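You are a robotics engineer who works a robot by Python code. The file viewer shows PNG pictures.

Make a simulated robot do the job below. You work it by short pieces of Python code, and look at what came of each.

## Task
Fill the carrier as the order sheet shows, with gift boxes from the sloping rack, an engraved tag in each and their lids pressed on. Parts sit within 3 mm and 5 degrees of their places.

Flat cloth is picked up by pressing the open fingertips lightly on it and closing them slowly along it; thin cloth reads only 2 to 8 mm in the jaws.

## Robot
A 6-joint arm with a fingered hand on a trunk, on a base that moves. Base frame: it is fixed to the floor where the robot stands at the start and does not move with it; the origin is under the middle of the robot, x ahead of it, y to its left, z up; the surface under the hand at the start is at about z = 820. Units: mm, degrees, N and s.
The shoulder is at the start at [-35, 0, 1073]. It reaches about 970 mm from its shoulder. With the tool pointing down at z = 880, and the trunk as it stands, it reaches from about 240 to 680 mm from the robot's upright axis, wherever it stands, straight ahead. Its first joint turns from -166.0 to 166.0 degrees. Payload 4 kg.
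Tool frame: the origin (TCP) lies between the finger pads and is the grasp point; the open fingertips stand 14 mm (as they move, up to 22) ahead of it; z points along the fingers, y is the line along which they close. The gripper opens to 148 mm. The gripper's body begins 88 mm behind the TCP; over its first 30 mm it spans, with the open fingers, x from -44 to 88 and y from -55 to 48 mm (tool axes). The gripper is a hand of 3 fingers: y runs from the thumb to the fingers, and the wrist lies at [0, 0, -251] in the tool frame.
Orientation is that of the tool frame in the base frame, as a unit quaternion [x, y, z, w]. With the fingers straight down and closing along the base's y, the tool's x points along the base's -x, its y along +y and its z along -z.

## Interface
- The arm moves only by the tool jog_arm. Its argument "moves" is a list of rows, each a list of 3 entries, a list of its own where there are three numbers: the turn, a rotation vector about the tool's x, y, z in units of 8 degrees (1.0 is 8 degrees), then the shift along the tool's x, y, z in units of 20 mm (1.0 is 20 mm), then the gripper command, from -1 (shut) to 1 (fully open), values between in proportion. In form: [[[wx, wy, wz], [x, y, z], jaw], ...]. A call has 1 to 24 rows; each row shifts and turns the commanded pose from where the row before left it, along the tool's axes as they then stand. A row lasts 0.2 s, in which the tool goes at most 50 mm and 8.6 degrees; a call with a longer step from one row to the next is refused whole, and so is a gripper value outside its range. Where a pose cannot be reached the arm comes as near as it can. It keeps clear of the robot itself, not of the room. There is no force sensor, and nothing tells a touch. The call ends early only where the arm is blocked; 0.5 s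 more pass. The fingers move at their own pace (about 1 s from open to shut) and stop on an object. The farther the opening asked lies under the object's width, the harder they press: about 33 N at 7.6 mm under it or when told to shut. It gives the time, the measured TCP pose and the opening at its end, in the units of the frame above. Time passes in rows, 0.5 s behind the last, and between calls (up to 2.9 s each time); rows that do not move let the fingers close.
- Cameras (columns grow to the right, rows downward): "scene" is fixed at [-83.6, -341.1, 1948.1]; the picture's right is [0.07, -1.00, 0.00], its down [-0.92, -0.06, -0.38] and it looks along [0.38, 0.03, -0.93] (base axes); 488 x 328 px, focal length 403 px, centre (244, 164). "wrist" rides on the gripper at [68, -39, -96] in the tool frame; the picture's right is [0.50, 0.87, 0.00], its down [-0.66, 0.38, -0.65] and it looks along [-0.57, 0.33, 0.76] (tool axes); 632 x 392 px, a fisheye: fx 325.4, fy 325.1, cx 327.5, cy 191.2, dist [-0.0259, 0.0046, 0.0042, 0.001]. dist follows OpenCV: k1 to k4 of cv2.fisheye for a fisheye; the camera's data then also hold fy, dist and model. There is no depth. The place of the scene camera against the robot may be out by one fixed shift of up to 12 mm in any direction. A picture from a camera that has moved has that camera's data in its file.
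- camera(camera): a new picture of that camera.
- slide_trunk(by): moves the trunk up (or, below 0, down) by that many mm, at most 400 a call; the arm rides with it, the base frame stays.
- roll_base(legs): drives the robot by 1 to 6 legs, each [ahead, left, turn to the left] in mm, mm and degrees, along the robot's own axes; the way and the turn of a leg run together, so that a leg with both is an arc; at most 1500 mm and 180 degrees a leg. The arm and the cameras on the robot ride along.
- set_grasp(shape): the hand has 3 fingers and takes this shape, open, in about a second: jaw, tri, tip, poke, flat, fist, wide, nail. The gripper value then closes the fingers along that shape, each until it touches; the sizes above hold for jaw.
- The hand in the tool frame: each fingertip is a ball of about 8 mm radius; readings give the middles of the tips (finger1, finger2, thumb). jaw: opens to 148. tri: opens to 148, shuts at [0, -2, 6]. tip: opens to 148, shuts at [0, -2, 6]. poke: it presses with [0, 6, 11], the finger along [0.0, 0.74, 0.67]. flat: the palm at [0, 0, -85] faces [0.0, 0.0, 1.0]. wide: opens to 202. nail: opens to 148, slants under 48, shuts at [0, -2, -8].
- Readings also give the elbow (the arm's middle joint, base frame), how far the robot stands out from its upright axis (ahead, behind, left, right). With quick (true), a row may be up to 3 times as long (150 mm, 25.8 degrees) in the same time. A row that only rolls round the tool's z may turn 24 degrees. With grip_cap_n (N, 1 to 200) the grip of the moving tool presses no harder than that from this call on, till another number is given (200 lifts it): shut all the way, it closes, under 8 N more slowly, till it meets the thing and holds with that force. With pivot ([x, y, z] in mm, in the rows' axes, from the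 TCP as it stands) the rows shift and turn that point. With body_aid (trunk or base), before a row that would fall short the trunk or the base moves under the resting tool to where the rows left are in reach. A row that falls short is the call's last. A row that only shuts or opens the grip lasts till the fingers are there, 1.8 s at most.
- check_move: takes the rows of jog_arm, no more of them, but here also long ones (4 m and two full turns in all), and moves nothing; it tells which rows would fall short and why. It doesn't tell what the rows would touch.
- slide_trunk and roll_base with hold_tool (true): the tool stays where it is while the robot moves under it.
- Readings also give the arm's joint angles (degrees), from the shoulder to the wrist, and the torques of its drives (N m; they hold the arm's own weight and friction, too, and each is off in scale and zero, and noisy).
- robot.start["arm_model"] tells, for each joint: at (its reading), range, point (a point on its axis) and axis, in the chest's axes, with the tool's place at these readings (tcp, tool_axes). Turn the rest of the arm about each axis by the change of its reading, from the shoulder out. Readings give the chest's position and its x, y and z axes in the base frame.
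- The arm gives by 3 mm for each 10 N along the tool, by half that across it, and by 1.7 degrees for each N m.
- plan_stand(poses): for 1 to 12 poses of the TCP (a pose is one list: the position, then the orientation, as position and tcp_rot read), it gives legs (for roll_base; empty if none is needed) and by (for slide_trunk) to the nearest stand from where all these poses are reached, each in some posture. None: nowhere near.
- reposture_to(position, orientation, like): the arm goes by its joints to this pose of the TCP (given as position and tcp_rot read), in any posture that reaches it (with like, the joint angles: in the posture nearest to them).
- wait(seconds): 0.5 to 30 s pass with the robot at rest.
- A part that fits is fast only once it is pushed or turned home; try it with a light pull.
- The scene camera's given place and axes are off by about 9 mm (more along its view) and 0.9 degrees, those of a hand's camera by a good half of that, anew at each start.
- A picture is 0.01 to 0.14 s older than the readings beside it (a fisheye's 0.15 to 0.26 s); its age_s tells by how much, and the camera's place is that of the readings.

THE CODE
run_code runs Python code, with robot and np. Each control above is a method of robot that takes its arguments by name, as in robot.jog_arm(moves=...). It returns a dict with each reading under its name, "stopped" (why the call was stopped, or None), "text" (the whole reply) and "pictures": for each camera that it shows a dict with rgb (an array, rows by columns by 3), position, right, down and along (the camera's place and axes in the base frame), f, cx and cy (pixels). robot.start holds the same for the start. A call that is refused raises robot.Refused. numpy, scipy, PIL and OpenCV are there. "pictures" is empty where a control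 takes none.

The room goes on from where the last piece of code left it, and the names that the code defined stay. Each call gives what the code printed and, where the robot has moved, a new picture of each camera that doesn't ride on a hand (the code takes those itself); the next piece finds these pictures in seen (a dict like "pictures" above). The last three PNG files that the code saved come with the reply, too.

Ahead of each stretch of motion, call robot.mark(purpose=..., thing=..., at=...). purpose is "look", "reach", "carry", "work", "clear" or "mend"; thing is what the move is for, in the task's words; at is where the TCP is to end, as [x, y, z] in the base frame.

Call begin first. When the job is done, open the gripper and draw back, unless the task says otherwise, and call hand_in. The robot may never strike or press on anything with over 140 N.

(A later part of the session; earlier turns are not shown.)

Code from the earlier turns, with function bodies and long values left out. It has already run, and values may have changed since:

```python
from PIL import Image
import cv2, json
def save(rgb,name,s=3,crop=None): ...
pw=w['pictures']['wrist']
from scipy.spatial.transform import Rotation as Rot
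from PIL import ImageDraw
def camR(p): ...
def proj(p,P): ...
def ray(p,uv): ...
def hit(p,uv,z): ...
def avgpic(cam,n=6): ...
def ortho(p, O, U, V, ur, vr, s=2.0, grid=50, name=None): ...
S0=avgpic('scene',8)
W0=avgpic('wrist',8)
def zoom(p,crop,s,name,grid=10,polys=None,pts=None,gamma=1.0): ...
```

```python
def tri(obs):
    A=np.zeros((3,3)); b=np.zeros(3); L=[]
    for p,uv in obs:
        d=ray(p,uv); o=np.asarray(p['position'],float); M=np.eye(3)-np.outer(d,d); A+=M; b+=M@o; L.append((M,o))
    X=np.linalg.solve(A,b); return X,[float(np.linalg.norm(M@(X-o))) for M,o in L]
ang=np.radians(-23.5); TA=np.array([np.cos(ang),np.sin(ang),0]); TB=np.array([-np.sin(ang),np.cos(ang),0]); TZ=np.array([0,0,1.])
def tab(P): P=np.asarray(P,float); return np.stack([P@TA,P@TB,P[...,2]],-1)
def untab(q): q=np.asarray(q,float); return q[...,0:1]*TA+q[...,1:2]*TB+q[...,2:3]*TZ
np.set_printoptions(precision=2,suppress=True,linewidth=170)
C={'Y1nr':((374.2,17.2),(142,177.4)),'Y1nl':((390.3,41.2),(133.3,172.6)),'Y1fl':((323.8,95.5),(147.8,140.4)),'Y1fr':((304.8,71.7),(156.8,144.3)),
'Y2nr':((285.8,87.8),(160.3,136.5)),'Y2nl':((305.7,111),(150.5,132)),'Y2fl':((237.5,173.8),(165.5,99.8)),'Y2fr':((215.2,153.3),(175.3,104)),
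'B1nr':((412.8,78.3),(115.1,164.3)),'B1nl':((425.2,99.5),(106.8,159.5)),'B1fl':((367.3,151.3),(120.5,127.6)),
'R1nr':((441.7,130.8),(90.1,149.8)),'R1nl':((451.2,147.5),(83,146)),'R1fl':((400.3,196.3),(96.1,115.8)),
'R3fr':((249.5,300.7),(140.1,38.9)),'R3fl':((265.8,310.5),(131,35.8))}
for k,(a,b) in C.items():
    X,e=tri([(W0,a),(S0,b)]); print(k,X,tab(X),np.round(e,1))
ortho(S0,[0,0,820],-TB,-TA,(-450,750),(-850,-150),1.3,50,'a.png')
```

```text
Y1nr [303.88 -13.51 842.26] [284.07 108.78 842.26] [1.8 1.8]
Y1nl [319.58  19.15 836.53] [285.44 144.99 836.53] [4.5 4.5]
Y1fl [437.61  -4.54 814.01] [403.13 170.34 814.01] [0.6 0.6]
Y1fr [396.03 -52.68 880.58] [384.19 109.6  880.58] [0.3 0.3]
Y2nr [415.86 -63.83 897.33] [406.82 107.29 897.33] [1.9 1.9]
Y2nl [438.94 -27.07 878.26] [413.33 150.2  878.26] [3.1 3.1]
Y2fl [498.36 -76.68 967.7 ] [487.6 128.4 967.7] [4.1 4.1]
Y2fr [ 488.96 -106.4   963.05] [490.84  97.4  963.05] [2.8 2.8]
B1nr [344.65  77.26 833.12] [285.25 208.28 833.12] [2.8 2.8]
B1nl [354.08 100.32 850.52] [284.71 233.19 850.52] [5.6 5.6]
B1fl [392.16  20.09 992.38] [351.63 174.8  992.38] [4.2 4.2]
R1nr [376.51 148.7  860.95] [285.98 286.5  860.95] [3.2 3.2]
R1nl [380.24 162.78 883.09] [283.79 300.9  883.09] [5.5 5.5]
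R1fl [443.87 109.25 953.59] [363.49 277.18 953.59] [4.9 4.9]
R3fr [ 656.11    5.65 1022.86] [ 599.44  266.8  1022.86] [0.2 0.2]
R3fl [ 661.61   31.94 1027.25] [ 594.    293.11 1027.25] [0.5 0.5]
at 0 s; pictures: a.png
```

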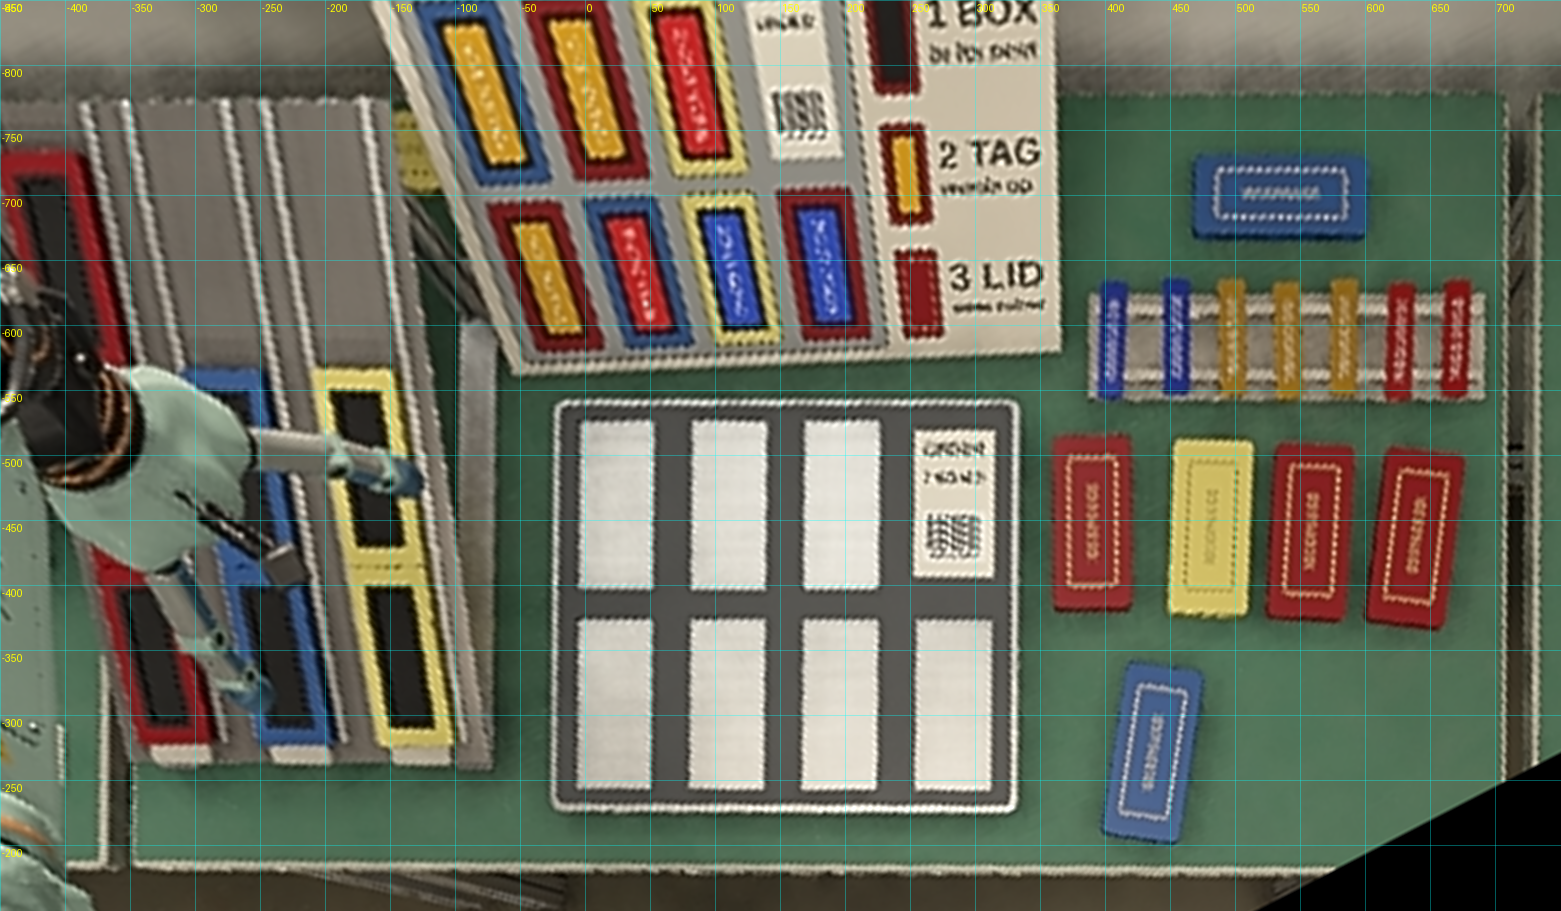

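```python
from scipy.optimize import least_squares
Cw={k:v[0] for k,v in C.items()}; Cs={k:v[1] for k,v in C.items()}
Cw.update({'B1fr':(351.8,131),'R1fr':(388.7,180.2),'R3nl':(316.7,269.2),'R3nr':(301.3,257.3),'B2nr':(334.6,145.8),'B2nl':(351,165.3),'B2fl':(289,221),'B2fr':(270,204),'R2fr':(316.3,244.3),'R2fl':(331.3,256.7),'R2nr':(373.6,193.6)})
def pert(p,d):
    q=dict(p); R=Rot.from_rotvec(np.radians(d[3:6])).as_matrix()
    q['position']=np.asarray(p['position'])+d[:3]
    for k in('right','down','along'): q[k]=R@np.asarray(p[k])
    return q
def rackpt(x,k):
    a0,b0,z0,yaw,sl,L,W,pitch,lane=x[:9]
    u=untab([np.cos(np.radians(yaw))*np.cos(np.radians(sl)),np.sin(np.radians(yaw))*np.cos(np.radians(sl)),np.sin(np.radians(sl))]); v=untab([-np.sin(np.radians(yaw)),np.cos(np.radians(yaw)),0])
    i='YBR'.index(k[0]); j=int(k[1])-1
    return untab([a0,b0,z0])+u*(j*pitch+(L/2 if k[2]=='f' else -L/2))+v*(i*lane+(W/2 if k[3]=='l' else -W/2))
def res(x):
    w=pert(W0,x[9:15]); s=pert(S0,x[15:21]); r=[]
    for k,uv in Cw.items(): r+=list((proj(w,rackpt(x,k))-uv)/0.5)
    for k,uv in Cs.items(): r+=list((proj(s,rackpt(x,k))-uv)/0.5)
    r+=list(x[9:12]/3)+list(x[12:15]/0.3)+list(x[15:18]/7)+list(x[18:21]/0.5)
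    return np.array(r)
f=least_squares(res,np.r_[335,120,880,0,25,100,30,126,85,np.zeros(12)])
print(f.x,np.sqrt(np.mean(f.fun**2))); print(np.sqrt(np.diag(np.linalg.inv(f.jac.T@f.jac))))
rk0=f.x.copy()
```

```text
[329.51 121.03 892.83  -0.89  23.6  100.86  33.88 127.11  89.47   0.45  -0.28   0.13   0.18   0.02   0.23  -2.47   1.53  -0.72   0.49  -0.3   -0.53] 0.8114261384373005
[3.47 3.43 5.28 0.28 0.3  1.03 0.42 1.28 0.91 2.91 2.9  2.97 0.22 0.26 0.26 5.72 5.64 6.62 0.27 0.28 0.28]
at 0 s; pictures: none, as the robot has not moved
```

```python
st=robot.start
def pose(r): return np.array(r['position'],float),Rot.from_quat(r['tcp_rot']).as_matrix()
P0,R0=pose(st)
print('cam in tool',R0.T@(W0['position']-P0)); print(camR(W0)@R0)
def sphere_outline(p,c,r,n=60):
    d=c-p['position']; D=np.linalg.norm(d); d=d/D
    e1=np.cross(d,[0.3,0.5,0.8]); e1/=np.linalg.norm(e1); e2=np.cross(d,e1)
    t=np.linspace(0,2*np.pi,n); rr=r*np.sqrt(1-(r/D)**2)
    return proj(p,c-d*r*r/D+rr*(np.cos(t)[:,None]*e1+np.sin(t)[:,None]*e2))
pl=[sphere_outline(W0,P0+R0@np.array(t),8) for t in st['fingertips']]
zoom(W0,(60,40,200,220),6,'a.png',20,pl,gamma=0.7)
zoom(W0,(480,40,620,220),6,'b.png',20,pl,gamma=0.7)
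zoom(W0,(280,250,390,392),7,'c.png',20,pl,gamma=0.7)
```

```text
cam in tool [ 69.1  -39.1  -97.78]
[[ 0.5   0.87  0.  ]
 [-0.66  0.38 -0.65]
 [-0.57  0.33  0.76]]
at 0 s; pictures: a.png, b.png, c.png
```

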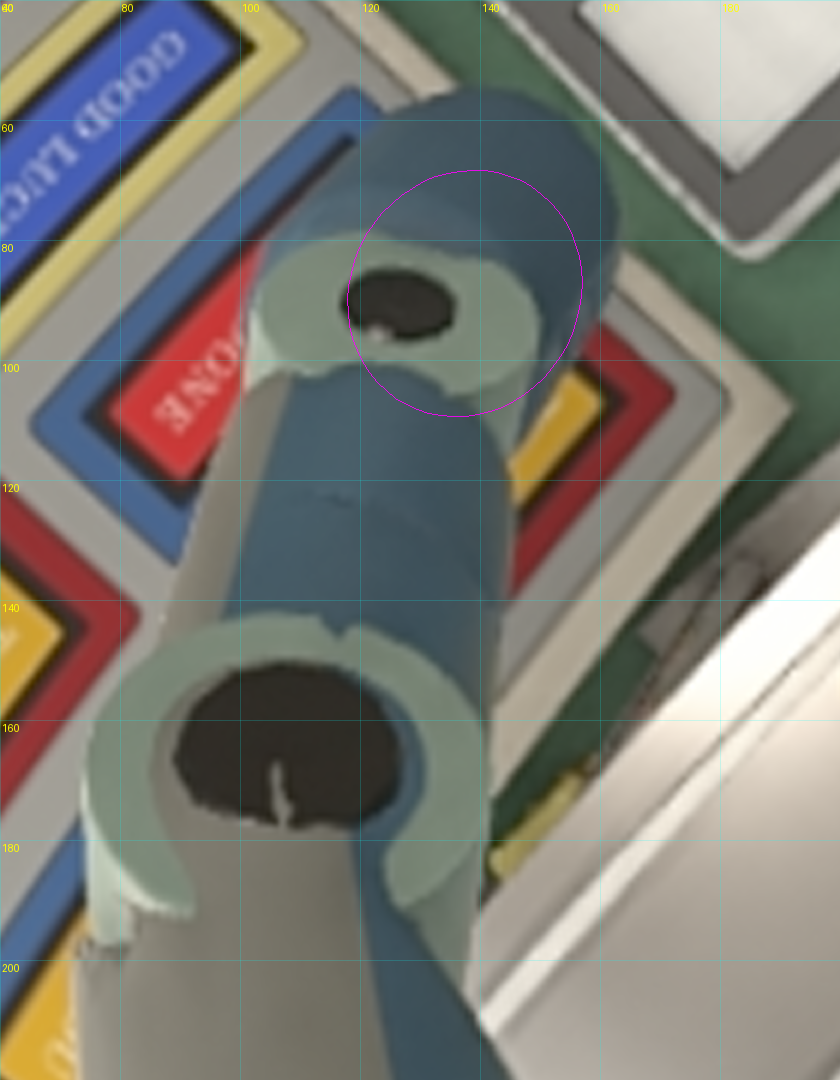

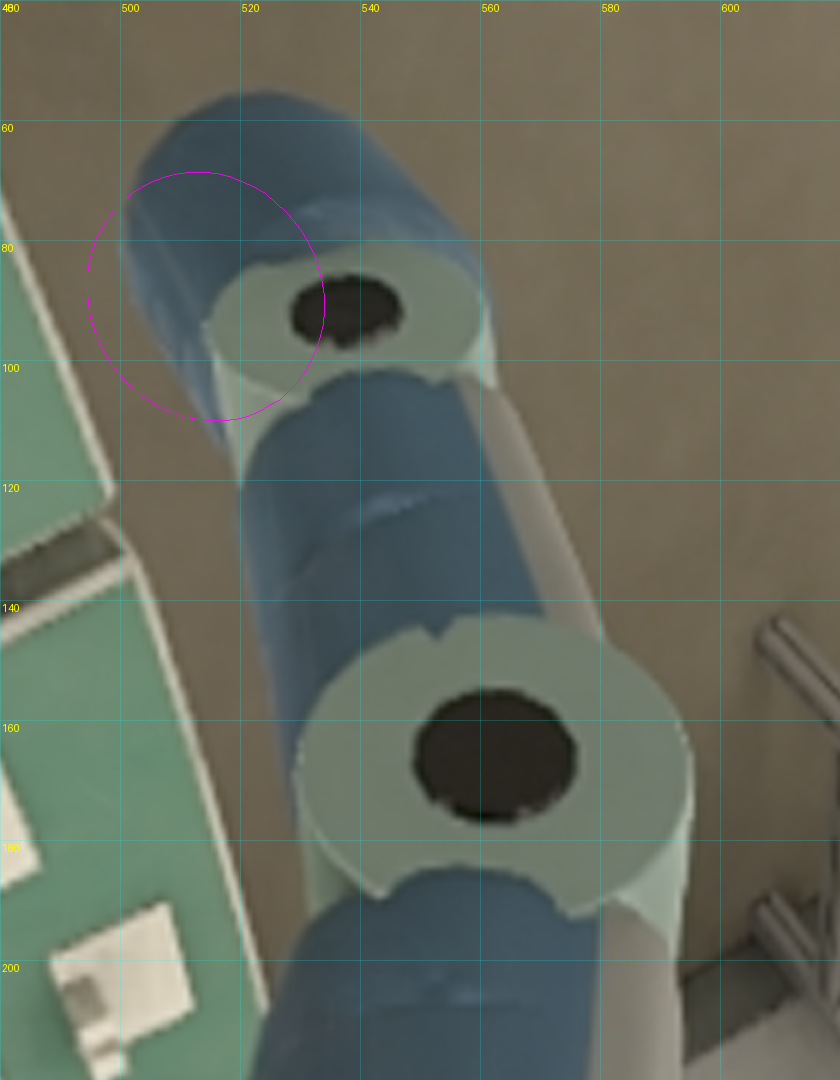

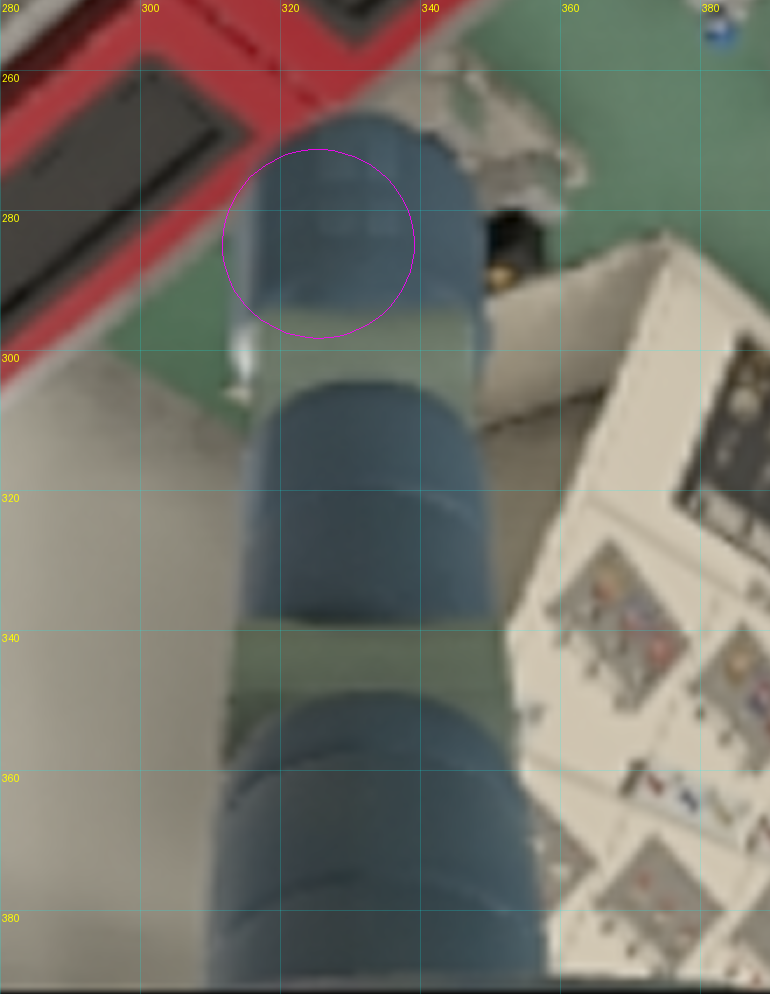

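```python
from scipy.spatial.transform import Slerp
def Rz(deg): return Rot.from_euler('z',deg,degrees=True).as_matrix()
def frame(yaw=0,slope=0):
    # object frame: u (long axis, away/up slope), v (left), n ; yaw relative to the table frame
    y=np.radians(yaw); s=np.radians(slope)
    u=untab([np.cos(y)*np.cos(s),np.sin(y)*np.cos(s),np.sin(s)]); v=untab([-np.sin(y),np.cos(y),0]); return np.stack([u,v,np.cross(u,v)],1)
FLIP=np.diag([-1.,1,-1])
def toolR(yaw=0,slope=0): return frame(yaw,slope)@FLIP
def jw(r): return float(np.clip((2*(r-8))/148*2-1,-1,1))   # tip radius -> jaw command
class G: pass
G.P=P0.copy(); G.R=R0.copy(); G.j=1.0; G.last=st
def rows_from(seq,P=None,R=None):
    P=G.P if P is None else P; R=G.R if R is None else R; rows=[]
    for p,r,j in seq:
        w=Rot.from_matrix(R.T@r).as_rotvec(degrees=True)/8; d=R.T@(p-P)/20
        rows.append([[float(a) for a in w],[float(a) for a in d],float(j)]); P,R=p,r
    return rows
def plan(wps,vmax=42,wmax=7.5,acc=16,blend=40,vend=None):
    # wps: list of (P,R,jaw[,vmax on the leg to it]); corners rounded; returns per-row poses
    pts=[(G.P,G.R,G.j,vmax)]+[(np.asarray(w[0],float),w[1],w[2],w[3] if len(w)>3 else vmax) for w in wps]
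    n=len(pts); Ls=[]
    for i in range(n-1):
        a=np.degrees(Rot.from_matrix(pts[i][1].T@pts[i+1][1]).magnitude())
        Ls.append(max(np.linalg.norm(pts[i+1][0]-pts[i][0]),a*3,1e-3))
    S=np.r_[0,np.cumsum(Ls)]; ss=np.linspace(0,S[-1],max(int(S[-1]*2),20))
    Pp=np.stack([np.interp(ss,S,[q[0][k] for q in pts]) for k in range(3)],1)
    for i in range(1,n-1):
        b=min(blend,Ls[i-1]*0.5,Ls[i]*0.5); m=np.abs(ss-S[i])<b
        A=pts[i][0]+(pts[i-1][0]-pts[i][0])*b/Ls[i-1]; B=pts[i][0]+(pts[i+1][0]-pts[i][0])*b/Ls[i]
        t=((ss[m]-S[i]+b)/(2*b))[:,None]; Pp[m]=(1-t)**2*A+2*t*(1-t)*pts[i][0]+t*t*B
    sl=Slerp(S,Rot.from_matrix([q[1] for q in pts])); Rr=sl(np.clip(ss,0,S[-1]))
    J=np.interp(ss,S,[q[2] for q in pts]); leg=np.clip(np.searchsorted(S,ss,side='right'),1,n-1)
    dp=np.linalg.norm(np.diff(Pp,axis=0),axis=1); da=np.degrees((Rr[:-1].inv()*Rr[1:]).magnitude()); ds=np.diff(ss)
    vm=np.array([pts[k][3] for k in leg[:-1]])
    v=np.minimum(vm*ds/np.maximum(dp,1e-9),wmax*ds/np.maximum(da,1e-9)); v=np.minimum(v,60)
    v=np.r_[v,v[-1]]; v[0]=min(v[0],acc*0.4); v[-1]=min(v[-1],vend or acc*0.3)
    for i in range(1,len(v)): v[i]=min(v[i],np.sqrt(v[i-1]**2+2*acc*ds[i-1]))
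    for i in range(len(v)-2,-1,-1): v[i]=min(v[i],np.sqrt(v[i+1]**2+2*acc*ds[i]))
    T=np.r_[0,np.cumsum(ds/((v[1:]+v[:-1])/2))]; N=max(1,int(np.ceil(T[-1])))
    sq=np.interp(np.linspace(0,T[-1],N+1)[1:],T,ss)
    return [(np.array([np.interp(s,ss,Pp[:,k]) for k in range(3)]),sl(min(s,S[-1])).as_matrix(),float(np.interp(s,ss,J))) for s in sq]
def report(r):
    P,R=pose(r); e=P-G.P; er=Rot.from_matrix(R@G.R.T).as_rotvec(degrees=True)
    print('t',r['t'],'stop',r['stopped'],'tab',tab(P),'err tab',tab(e),'rot',tab(er),'grip',r['grip_width'],'tips',r['fingertips'],'\n  q',r['joint angles'],'tau',r['joint torques'])
def run(seq,**kw):
    for i in range(0,len(seq),24):
        part=seq[i:i+24]; r=robot.jog_arm(moves=rows_from(part),**kw)
        G.P,G.R,G.j=part[-1]; G.last=r
        if r['stopped']:
            print('STOPPED',r['text']); report(r); G.P,G.R=pose(r); raise RuntimeError('stopped')
    report(r); return r
def go(wps,cap=None,**kw):
    seq=plan(wps,**kw); print('rows',len(seq))
    return run(seq,**({'grip_cap_n':cap} if cap else {}))
def chk(wps):
    r=robot.check_move(moves=rows_from([(np.asarray(w[0],float),w[1],w[2]) for w in wps])); print(r['text'])
def mark(purpose,thing,at): robot.mark(purpose=purpose,thing=thing,at=[float(a) for a in at])
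PICS={'w0':dict(W0,tcp=(P0,R0),tips=st['fingertips'])}
def snap(name,n=4,show=2):
    p=avgpic('wrist',n); p['tcp']=pose(G.last); p['tips']=G.last['fingertips']; PICS[name]=p
    if show: save(p['rgb'],name+'.png',show)
    return p
Fr=frame(-0.5,23.8); Rr=Fr@FLIP; Rd=toolR()
Yc=untab([329.5,121,892.8])
chk([(Yc+Fr[:,2]*130+Fr[:,1]*12,Rr,0.5),(Yc+Fr[:,1]*12,Rr,0.5),(Yc+Fr[:,1]*190,Rr,0.5),(untab([310,-10,900]),Rd,0.5),(untab([310,-10,840]),Rd,0.5),(untab([460,-190,840]),Rd,0.5),(untab([310,-270,840]),Rd,0.5)])
print(robot.jog_arm.__doc__)
```

```text
every row is in reach
fingertips at the last pose, as now bent (base frame): [[127.0, -306.0, 835.0], [257.0, -363.0, 835.0], [143.0, -447.0, 835.0]]
None
at 0 s; pictures: scene
```

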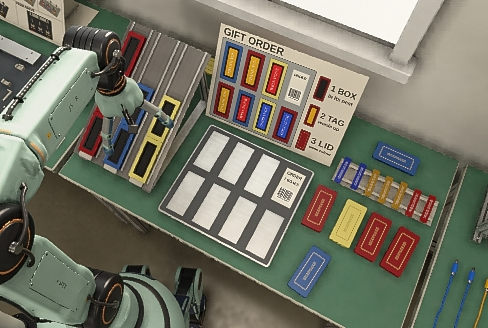

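```python
T=Yc+Fr[:,2]*100+Fr[:,1]*12
mark('reach','yellow gift box',Yc+Fr[:,1]*12)
r=go([(T,Rr,jw(62))])
p=snap('w1')
print('cam in tool',p['tcp'][1].T@(p['position']-p['tcp'][0]))
```

```text
rows 7
t 2.0 stop None tab [288.59 131.26 985.  ] err tab [-0.66 -2.09  0.7 ] rot [ 0.03 -0.15 -0.06] grip 93.0 tips [[41.5, 25.0, 5.9], [-42.4, 23.9, 5.8], [0.0, -53.1, 6.4]] 
  q [-11.6, -14.0, 0.0, 143.4, -37.6, 26.0, -22.8] tau [-0.35, -5.0, -0.5, -4.5, -0.37, -0.25, -0.15]
cam in tool [ 67.75 -38.37 -94.99]
at 2 s; pictures: scene, w1.png
```

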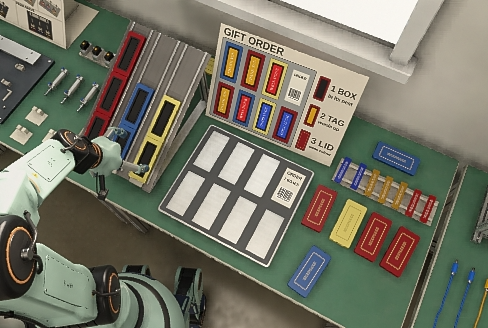

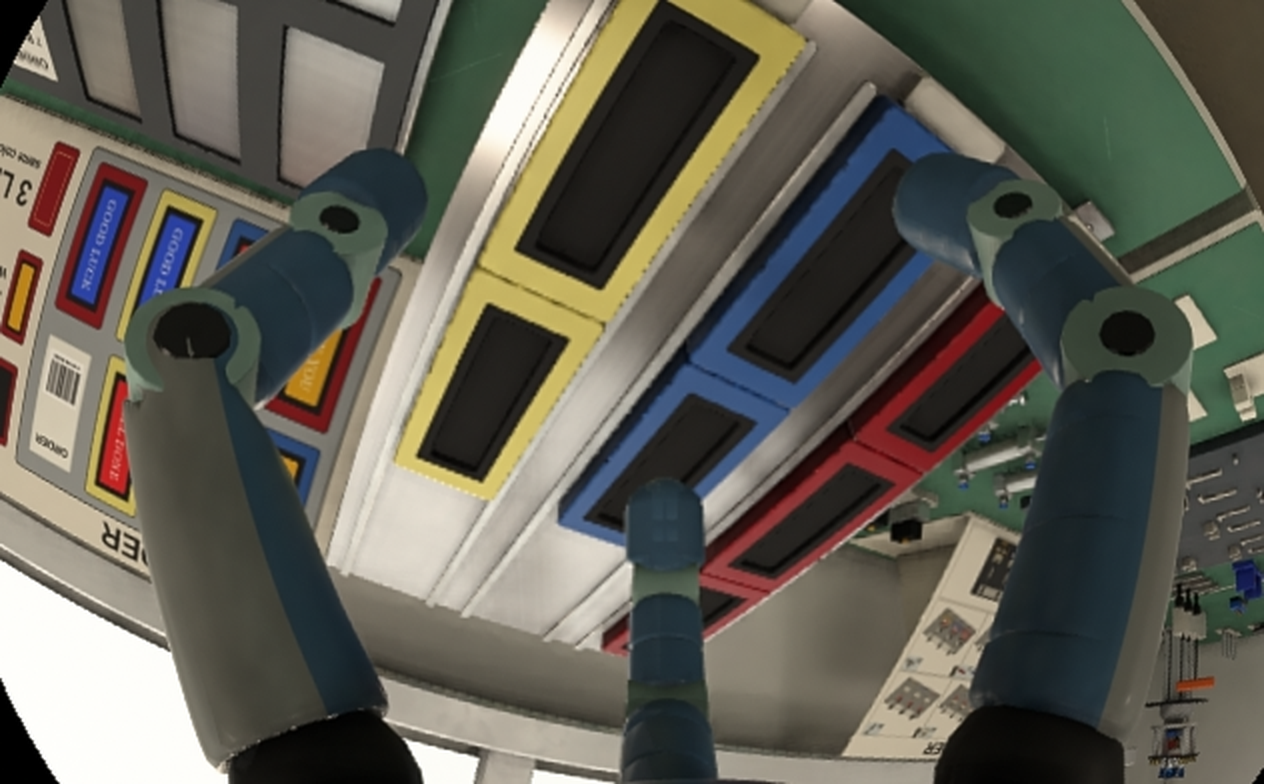

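```python
c=robot.camera(camera='wrist'); print(c.keys()); print({k:v for k,v in c['pictures']['wrist'].items() if k!='rgb'})
print(r['text']); print(G.j)
r=robot.wait(seconds=0.5); G.last=r; report(r)
p=snap('w1',show=0); print(p['position'],'cam in tool',p['tcp'][1].T@(p['position']-p['tcp'][0]))
P,R=p['tcp']
pl=[sphere_outline(p,P+R@np.array(t),8) for t in p['tips']]
zoom(p,(130,0,560,330),3.5,'a.png',20,pl,gamma=0.7)
```

```text
dict_keys(['stopped', 'text', 'taken', 'pictures'])
{'position': array([ 209.6,   11.2, 1044.3]), 'right': array([-0.06,  0.98, -0.2 ]), 'down': array([0.46, 0.21, 0.86]), 'along': array([ 0.89, -0.04, -0.46]), 'f': 325.4, 'cx': 327.5, 'cy': 191.2, 'fy': 325.1, 'dist': array([-0.03,  0.  ,  0.  ,  0.  ]), 'model': 'fisheye', 'age_s': 0.207}
t: 2.0
position: [317.0, 5.3, 985.0]
tcp_rot: [0.204, 0.957, -0.043, 0.203]
grip_width: 93.0
shape: jaw
fingertips: [[41.5, 25.0, 5.9], [-42.4, 23.9, 5.8], [0.0, -53.1, 6.4]]
joint angles: [-11.6, -14.0, 0.0, 143.4, -37.6, 26.0, -22.8]
joint torques: [-0.35, -5.0, -0.5, -4.5, -0.37, -0.25, -0.15]
elbow: [-22.6, -10.3, 1449.4]
joints allow a turn about the tool's z of: [190.0, -150.0]
trunk travel left (down, up): [-225.0, 92.0]
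robot x, y, heading: [-2.5, -0.7, 0.2]
stands out: [381.0, 302.0, 350.0, 260.0]
chest position: [-64.6, 0.1, 1076.9]
chest axes: [[0.9857, 0.0, -0.1685], [0.0, 1.0, 0.0], [0.1685, 0.0, 0.9857]]
0.45945945945945943
t 2.9 stop None tab [288.65 131.4  984.9 ] err tab [-0.61 -1.96  0.6 ] rot [ 0.01 -0.15  0.05] grip 105.3 tips [[53.1, 31.0, 6.6], [-53.1, 31.5, 5.3], [-0.3, -61.3, 5.5]] 
  q [-11.6, -14.0, 0.0, 143.4, -37.5, 26.0, -22.9] tau [-0.03, -5.51, -0.8, -5.08, -0.3, -0.13, -0.15]
[ 209.7   11.2 1044.4] cam in tool [ 67.7  -38.29 -95.18]
at 3 s; pictures: scene, a.png
```

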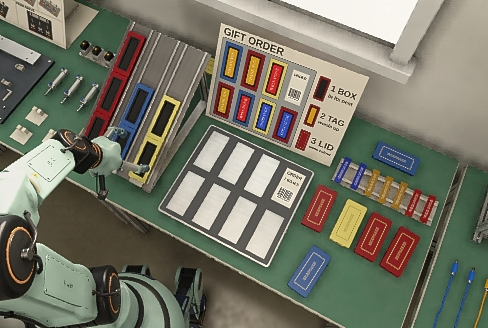

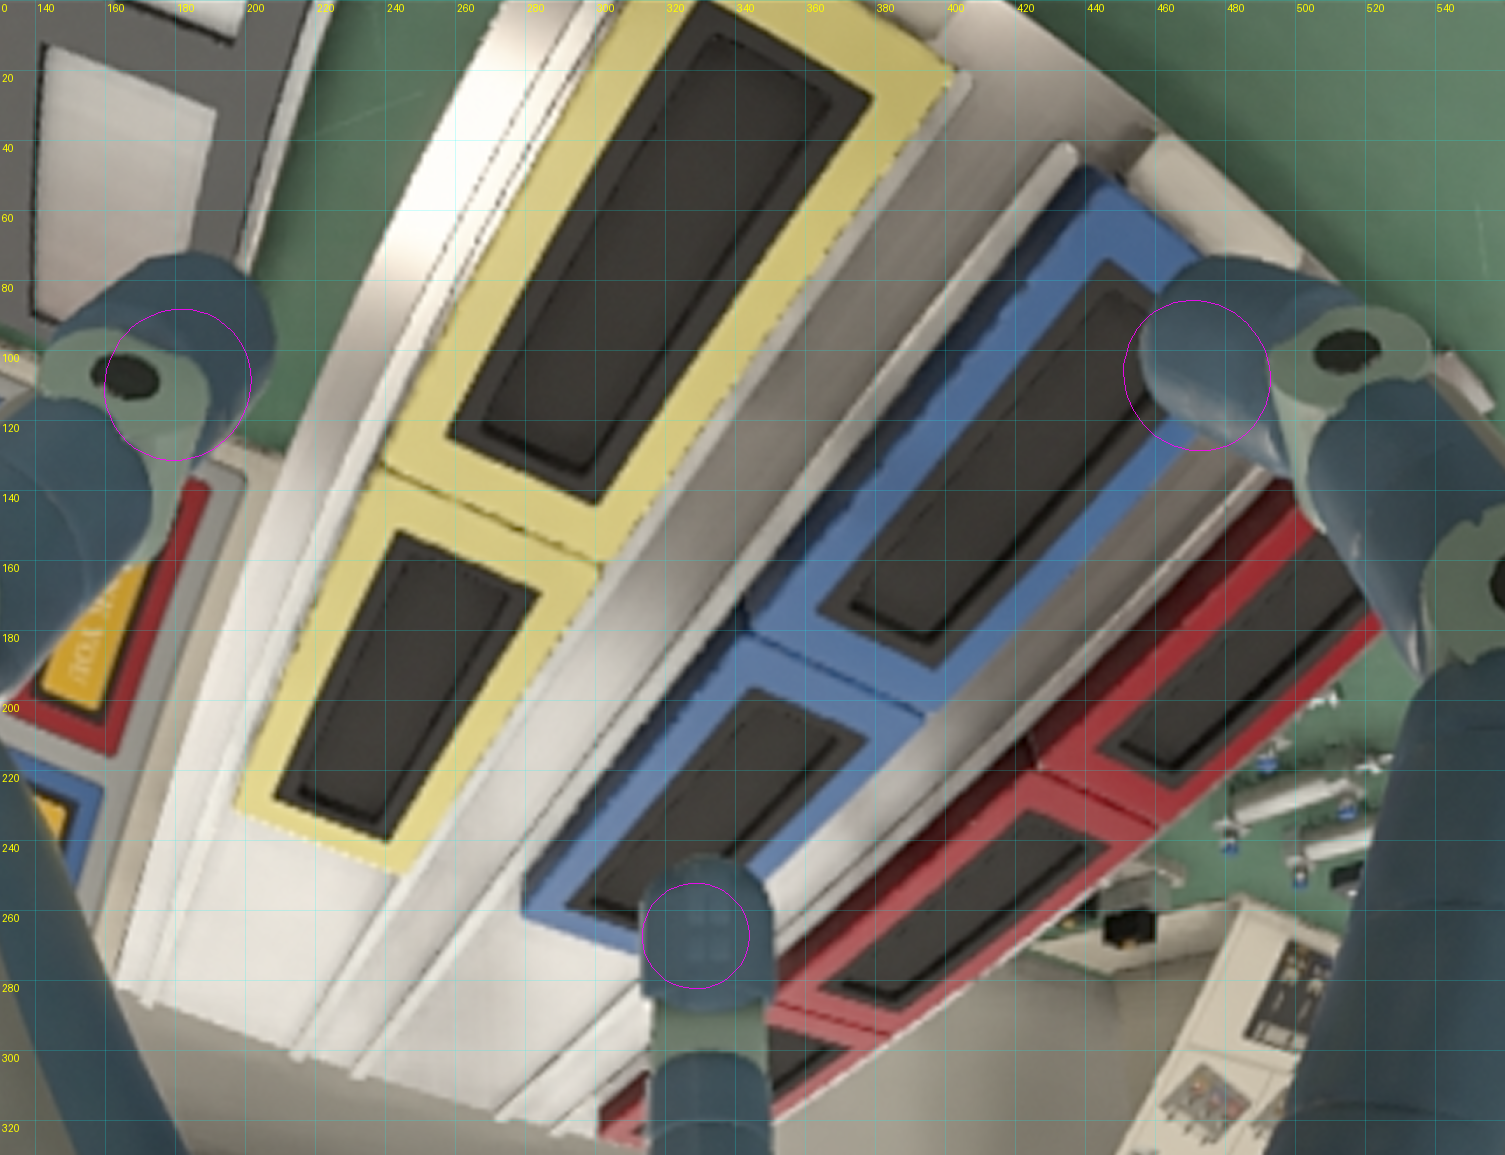

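```python
from scipy.ndimage import map_coordinates, gaussian_filter1d
PICS['s0']=dict(S0,scene=True)
PICS['s1']=dict(avgpic('scene',8),scene=True)
PAR={}; SIG={}; PRI={}
def par(n,v,s):
    PAR[n]=np.atleast_1d(np.array(v,float)); PRI[n]=PAR[n].copy(); SIG[n]=np.broadcast_to(np.array(s,float),PAR[n].shape).copy()
par('wc',np.zeros(6),[3,3,3,.3,.3,.3]); par('sc',np.zeros(6),[8,8,8,.6,.6,.6])
def cam(name,Q=None):
    Q=Q or PAR; p=PICS[name]; q=dict(p); M=camR(p); U,_,Vt=np.linalg.svd(M); M=U@Vt
    if p.get('scene'): d=Q['sc']; e=np.zeros(6)
    else:
        d=Q['wc']
        if 'e_'+name not in PAR: par('e_'+name,np.zeros(6),[.6,.6,.6,.08,.08,.08])
        e=Q.get('e_'+name,PAR['e_'+name])
    q['position']=np.asarray(p['position'])+d[:3]@M+e[:3]
    M=Rot.from_rotvec(np.radians(d[3:])).as_matrix().T@M@Rot.from_rotvec(np.radians(e[3:])).as_matrix().T
    q['right'],q['down'],q['along']=M; return q
def rect(c,F,L,W,inset=3):
    # segments, counter-clockwise seen from above: near, right, far, left ; returns (A,B,outward)
    u,v=F[:,0],F[:,1]
    return {'n':(c-u*L/2+v*(W/2-inset),c-u*L/2-v*(W/2-inset),-u),'r':(c-v*W/2-u*(L/2-inset),c-v*W/2+u*(L/2-inset),-v),
            'f':(c+u*L/2-v*(W/2-inset),c+u*L/2+v*(W/2-inset),u),'l':(c+v*W/2+u*(L/2-inset),c+v*W/2-u*(L/2-inset),v)}
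FEAT={'max':lambda a:a.max(-1),'chroma':lambda a:a.max(-1)-a.min(-1),'lum':lambda a:a.mean(-1),'min':lambda a:a.min(-1),
      'red':lambda a:a[...,0]-a[...,1],'blue':lambda a:a[...,2]-a[...,1],'yel':lambda a:(a[...,0]*1.0-a[...,2]),'R':lambda a:a[...,0],'B':lambda a:a[...,2],'G':lambda a:a[...,1],'br':lambda a:a[...,2]-a[...,0]}
MODELS={}  # name -> function(Q) -> dict of segments
OBS={}     # (pic,model) -> list of (side, pts, sigma)
def measure(pic,model,feat,pol,sides='nrfl',rng=4,thr=8,step=3,sig=0.4,mask=None):
    # pol=+1: the feature is higher inside
    c=cam(pic); im=np.asarray(PICS[pic]['rgb'],np.float32); H,Wd=im.shape[:2]; segs=MODELS[model](PAR); out=[]
    for s in sides:
        A,B,o=segs[s]; n=max(3,int(np.linalg.norm(proj(c,A)-proj(c,B))/step)); t=np.linspace(0,1,n)[:,None]
        X=A+(B-A)*t; uv=proj(c,X); tg=proj(c,X+(B-A)*1e-3)-uv; tg/=np.linalg.norm(tg,axis=1,keepdims=True)
        nn=np.stack([-tg[:,1],tg[:,0]],1); nn*=np.sign(((proj(c,X+o*0.5)-uv)*nn).sum(1))[:,None]
        off=np.arange(-rng-1.5,rng+1.51,0.25); prof=0
        for k in(-1,0,1):
            g=uv[:,None]+off[None,:,None]*nn[:,None]+k*tg[:,None]
            prof=prof+np.stack([map_coordinates(im[...,ch],[g[...,1],g[...,0]],order=1,mode='nearest') for ch in range(3)],-1)/3
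        d=-pol*gaussian_filter1d(FEAT[feat](prof),2.5,axis=1,order=1)*4; pts=[]
        for i in range(n):
            k=6+np.argmax(d[i,6:-6])
            if d[i,k]<thr or d[i,k]<d[i,k-1] or d[i,k]<d[i,k+1]: continue
            den=d[i,k-1]-2*d[i,k]+d[i,k+1]; dk=0.5*(d[i,k-1]-d[i,k+1])/den if den<0 else 0
            q=uv[i]+nn[i]*(off[k]+dk*0.25)
            if not(2<q[0]<Wd-3 and 2<q[1]<H-3): continue
            if (X[i]-c['position'])@c['along']<=0: continue
            m=PICS[pic].get('mask')
            if m is not None and m[int(q[1]),int(q[0])]: continue
            pts.append(q)
        if len(pts)>=3: out.append((s,np.array(pts),sig*np.sqrt(max(1,len(pts)/6))))
    OBS[(pic,model)]=out; return out
def setmask(pic,polys):
    m=np.zeros(PICS[pic]['rgb'].shape[:2],np.uint8)
    for pl in polys: cv2.fillPoly(m,[np.array(pl,np.int32)],1)
    PICS[pic]['mask']=m
EXTRA={}
def solve(free,keys=None,verbose=True,extra=True):
    keys=[k for k in (keys if keys is not None else OBS) if OBS[k]]
    for k in keys: cam(k[0])
    free=list(free); sz=np.cumsum([0]+[len(PAR[n]) for n in free])
    loc={}
    for k in keys:
        p=PICS[k[0]]; idn=dict(p,right=np.array([1.,0,0]),down=np.array([0,1.,0]),along=np.array([0,0,1.]))
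        loc[k]=[ray(idn,pts) for s,pts,sg in OBS[k]]
    def unpack(x):
        Q=dict(PAR)
        for i,n in enumerate(free): Q[n]=x[sz[i]:sz[i+1]]
        return Q
    def edge(Q):
        cs={n:cam(n,Q) for n in set(k[0] for k in keys)}; ms={m:MODELS[m](Q) for m in set(k[1] for k in keys)}; r=[]
        for k in keys:
            c=cs[k[0]]; M=camR(c)
            for (s,pts,sg),d in zip(OBS[k],loc[k]):
                A,B,o=ms[k[1]][s]; a=A-c['position']; b=B-c['position']
                nrm=np.array([a[1]*b[2]-a[2]*b[1],a[2]*b[0]-a[0]*b[2],a[0]*b[1]-a[1]*b[0]]); nrm/=np.sqrt(nrm@nrm)
                if nrm@o<0: nrm=-nrm
                r.append((k,s,d@(M@nrm)*c['f'],sg))
        return r
    def fun(x):
        Q=unpack(x); r=[]
        for k,s,e,sg in edge(Q):
            r.append(np.sign(e)*np.sqrt(0.5*np.log1p(e*e/0.5))/sg)
        for n in free: r.append((Q[n]-PRI[n])/SIG[n])
        if extra:
            for f in EXTRA.values(): r.append(f(Q))
        return np.concatenate(r)
    x0=np.concatenate([PAR[n] for n in free])
    f=least_squares(fun,x0,x_scale='jac',max_nfev=25); Q=unpack(f.x)
    sd=np.sqrt(np.diag(np.linalg.pinv(f.jac.T@f.jac)))
    for i,n in enumerate(free):
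        PAR[n]=Q[n].copy()
        if verbose: print(n,PAR[n],'+-',sd[sz[i]:sz[i+1]])
    G.res=edge(Q)
    if verbose: e=np.concatenate([a[2] for a in G.res]); print('n',len(e),'median |e|',np.median(np.abs(e)),'outl',np.mean(np.abs(e)>1.2))
def resid():
    cur=None
    for k,s,e,sg in G.res:
        if k!=cur: print('\n',k,end=' '); cur=k
        print('%s:%d %.2f'%(s,len(e),np.median(e)),end='  ')
    print()
def overlay(pic,models,name,crop=None,s=2.4,gamma=0.75):
    c=cam(pic); pl=[]; pts=[]
    for m in models:
        for sd,(A,B,o) in MODELS[m](PAR).items():
            X=A+(B-A)*np.linspace(0,1,12)[:,None]
            if ((X-c['position'])@c['along']).min()>0: pl.append(proj(c,X))
        for sd,q,sg in OBS.get((pic,m),[]): pts+=list(q)
    H,Wd=PICS[pic]['rgb'].shape[:2]
    zoom(PICS[pic],crop or(0,0,Wd,H),s,name,0,pl,pts,gamma)
par('rack',[329.5,121,892.8,-0.8,23.7],[20,20,20,3,3]); par('lane',[89.5],[3]); par('box',[127,56,100.8,33.8],[4,4,4,4])
def rackbox(Q,k):
    F=frame(*Q['rack'][3:5]); d=Q['d_'+k]; i='YBR'.index(k[0]); j=int(k[1])-1
    c=untab(Q['rack'][:3])+F[:,0]*(j*Q['box'][0]+d[0])+F[:,1]*(i*Q['lane'][0]+d[1])
    return c,F@Rz(d[2])
BOXES=['Y1','Y2','B1','B2','R1','R2','R3']
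for k in BOXES:
    par('d_'+k,[0,0,0],[.2,1,.5])
    MODELS[k+'i']=lambda Q,k=k:rect(*rackbox(Q,k),*Q['box'][2:4],2)
    MODELS[k+'o']=lambda Q,k=k:rect(*rackbox(Q,k),*Q['box'][0:2],5)
par('car',[386,-152,828,0],[20,20,20,3]); par('nest',[130,58,152,86.3],[5,5,5,5])
def nestpose(Q,i,j):
    F=frame(Q['car'][3]); return untab(Q['car'][:3])+F[:,0]*(0.5-i)*Q['nest'][2]+F[:,1]*(1.5-j)*Q['nest'][3],F
NESTS=[(i,j) for i in(0,1) for j in range(4) if (i,j)!=(0,3)]
for i,j in NESTS: MODELS['N%d%d'%(i,j)]=lambda Q,i=i,j=j:rect(*nestpose(Q,i,j),*Q['nest'][:2],3)
allm=[k+'i' for k in BOXES]+['N%d%d'%n for n in NESTS]
overlay('w0',allm,'a.png'); overlay('w1',allm,'b.png'); overlay('s1',allm,'c.png',(60,10,330,280),5)
```

```text
at 3 s; pictures: a.png, b.png, c.png
```

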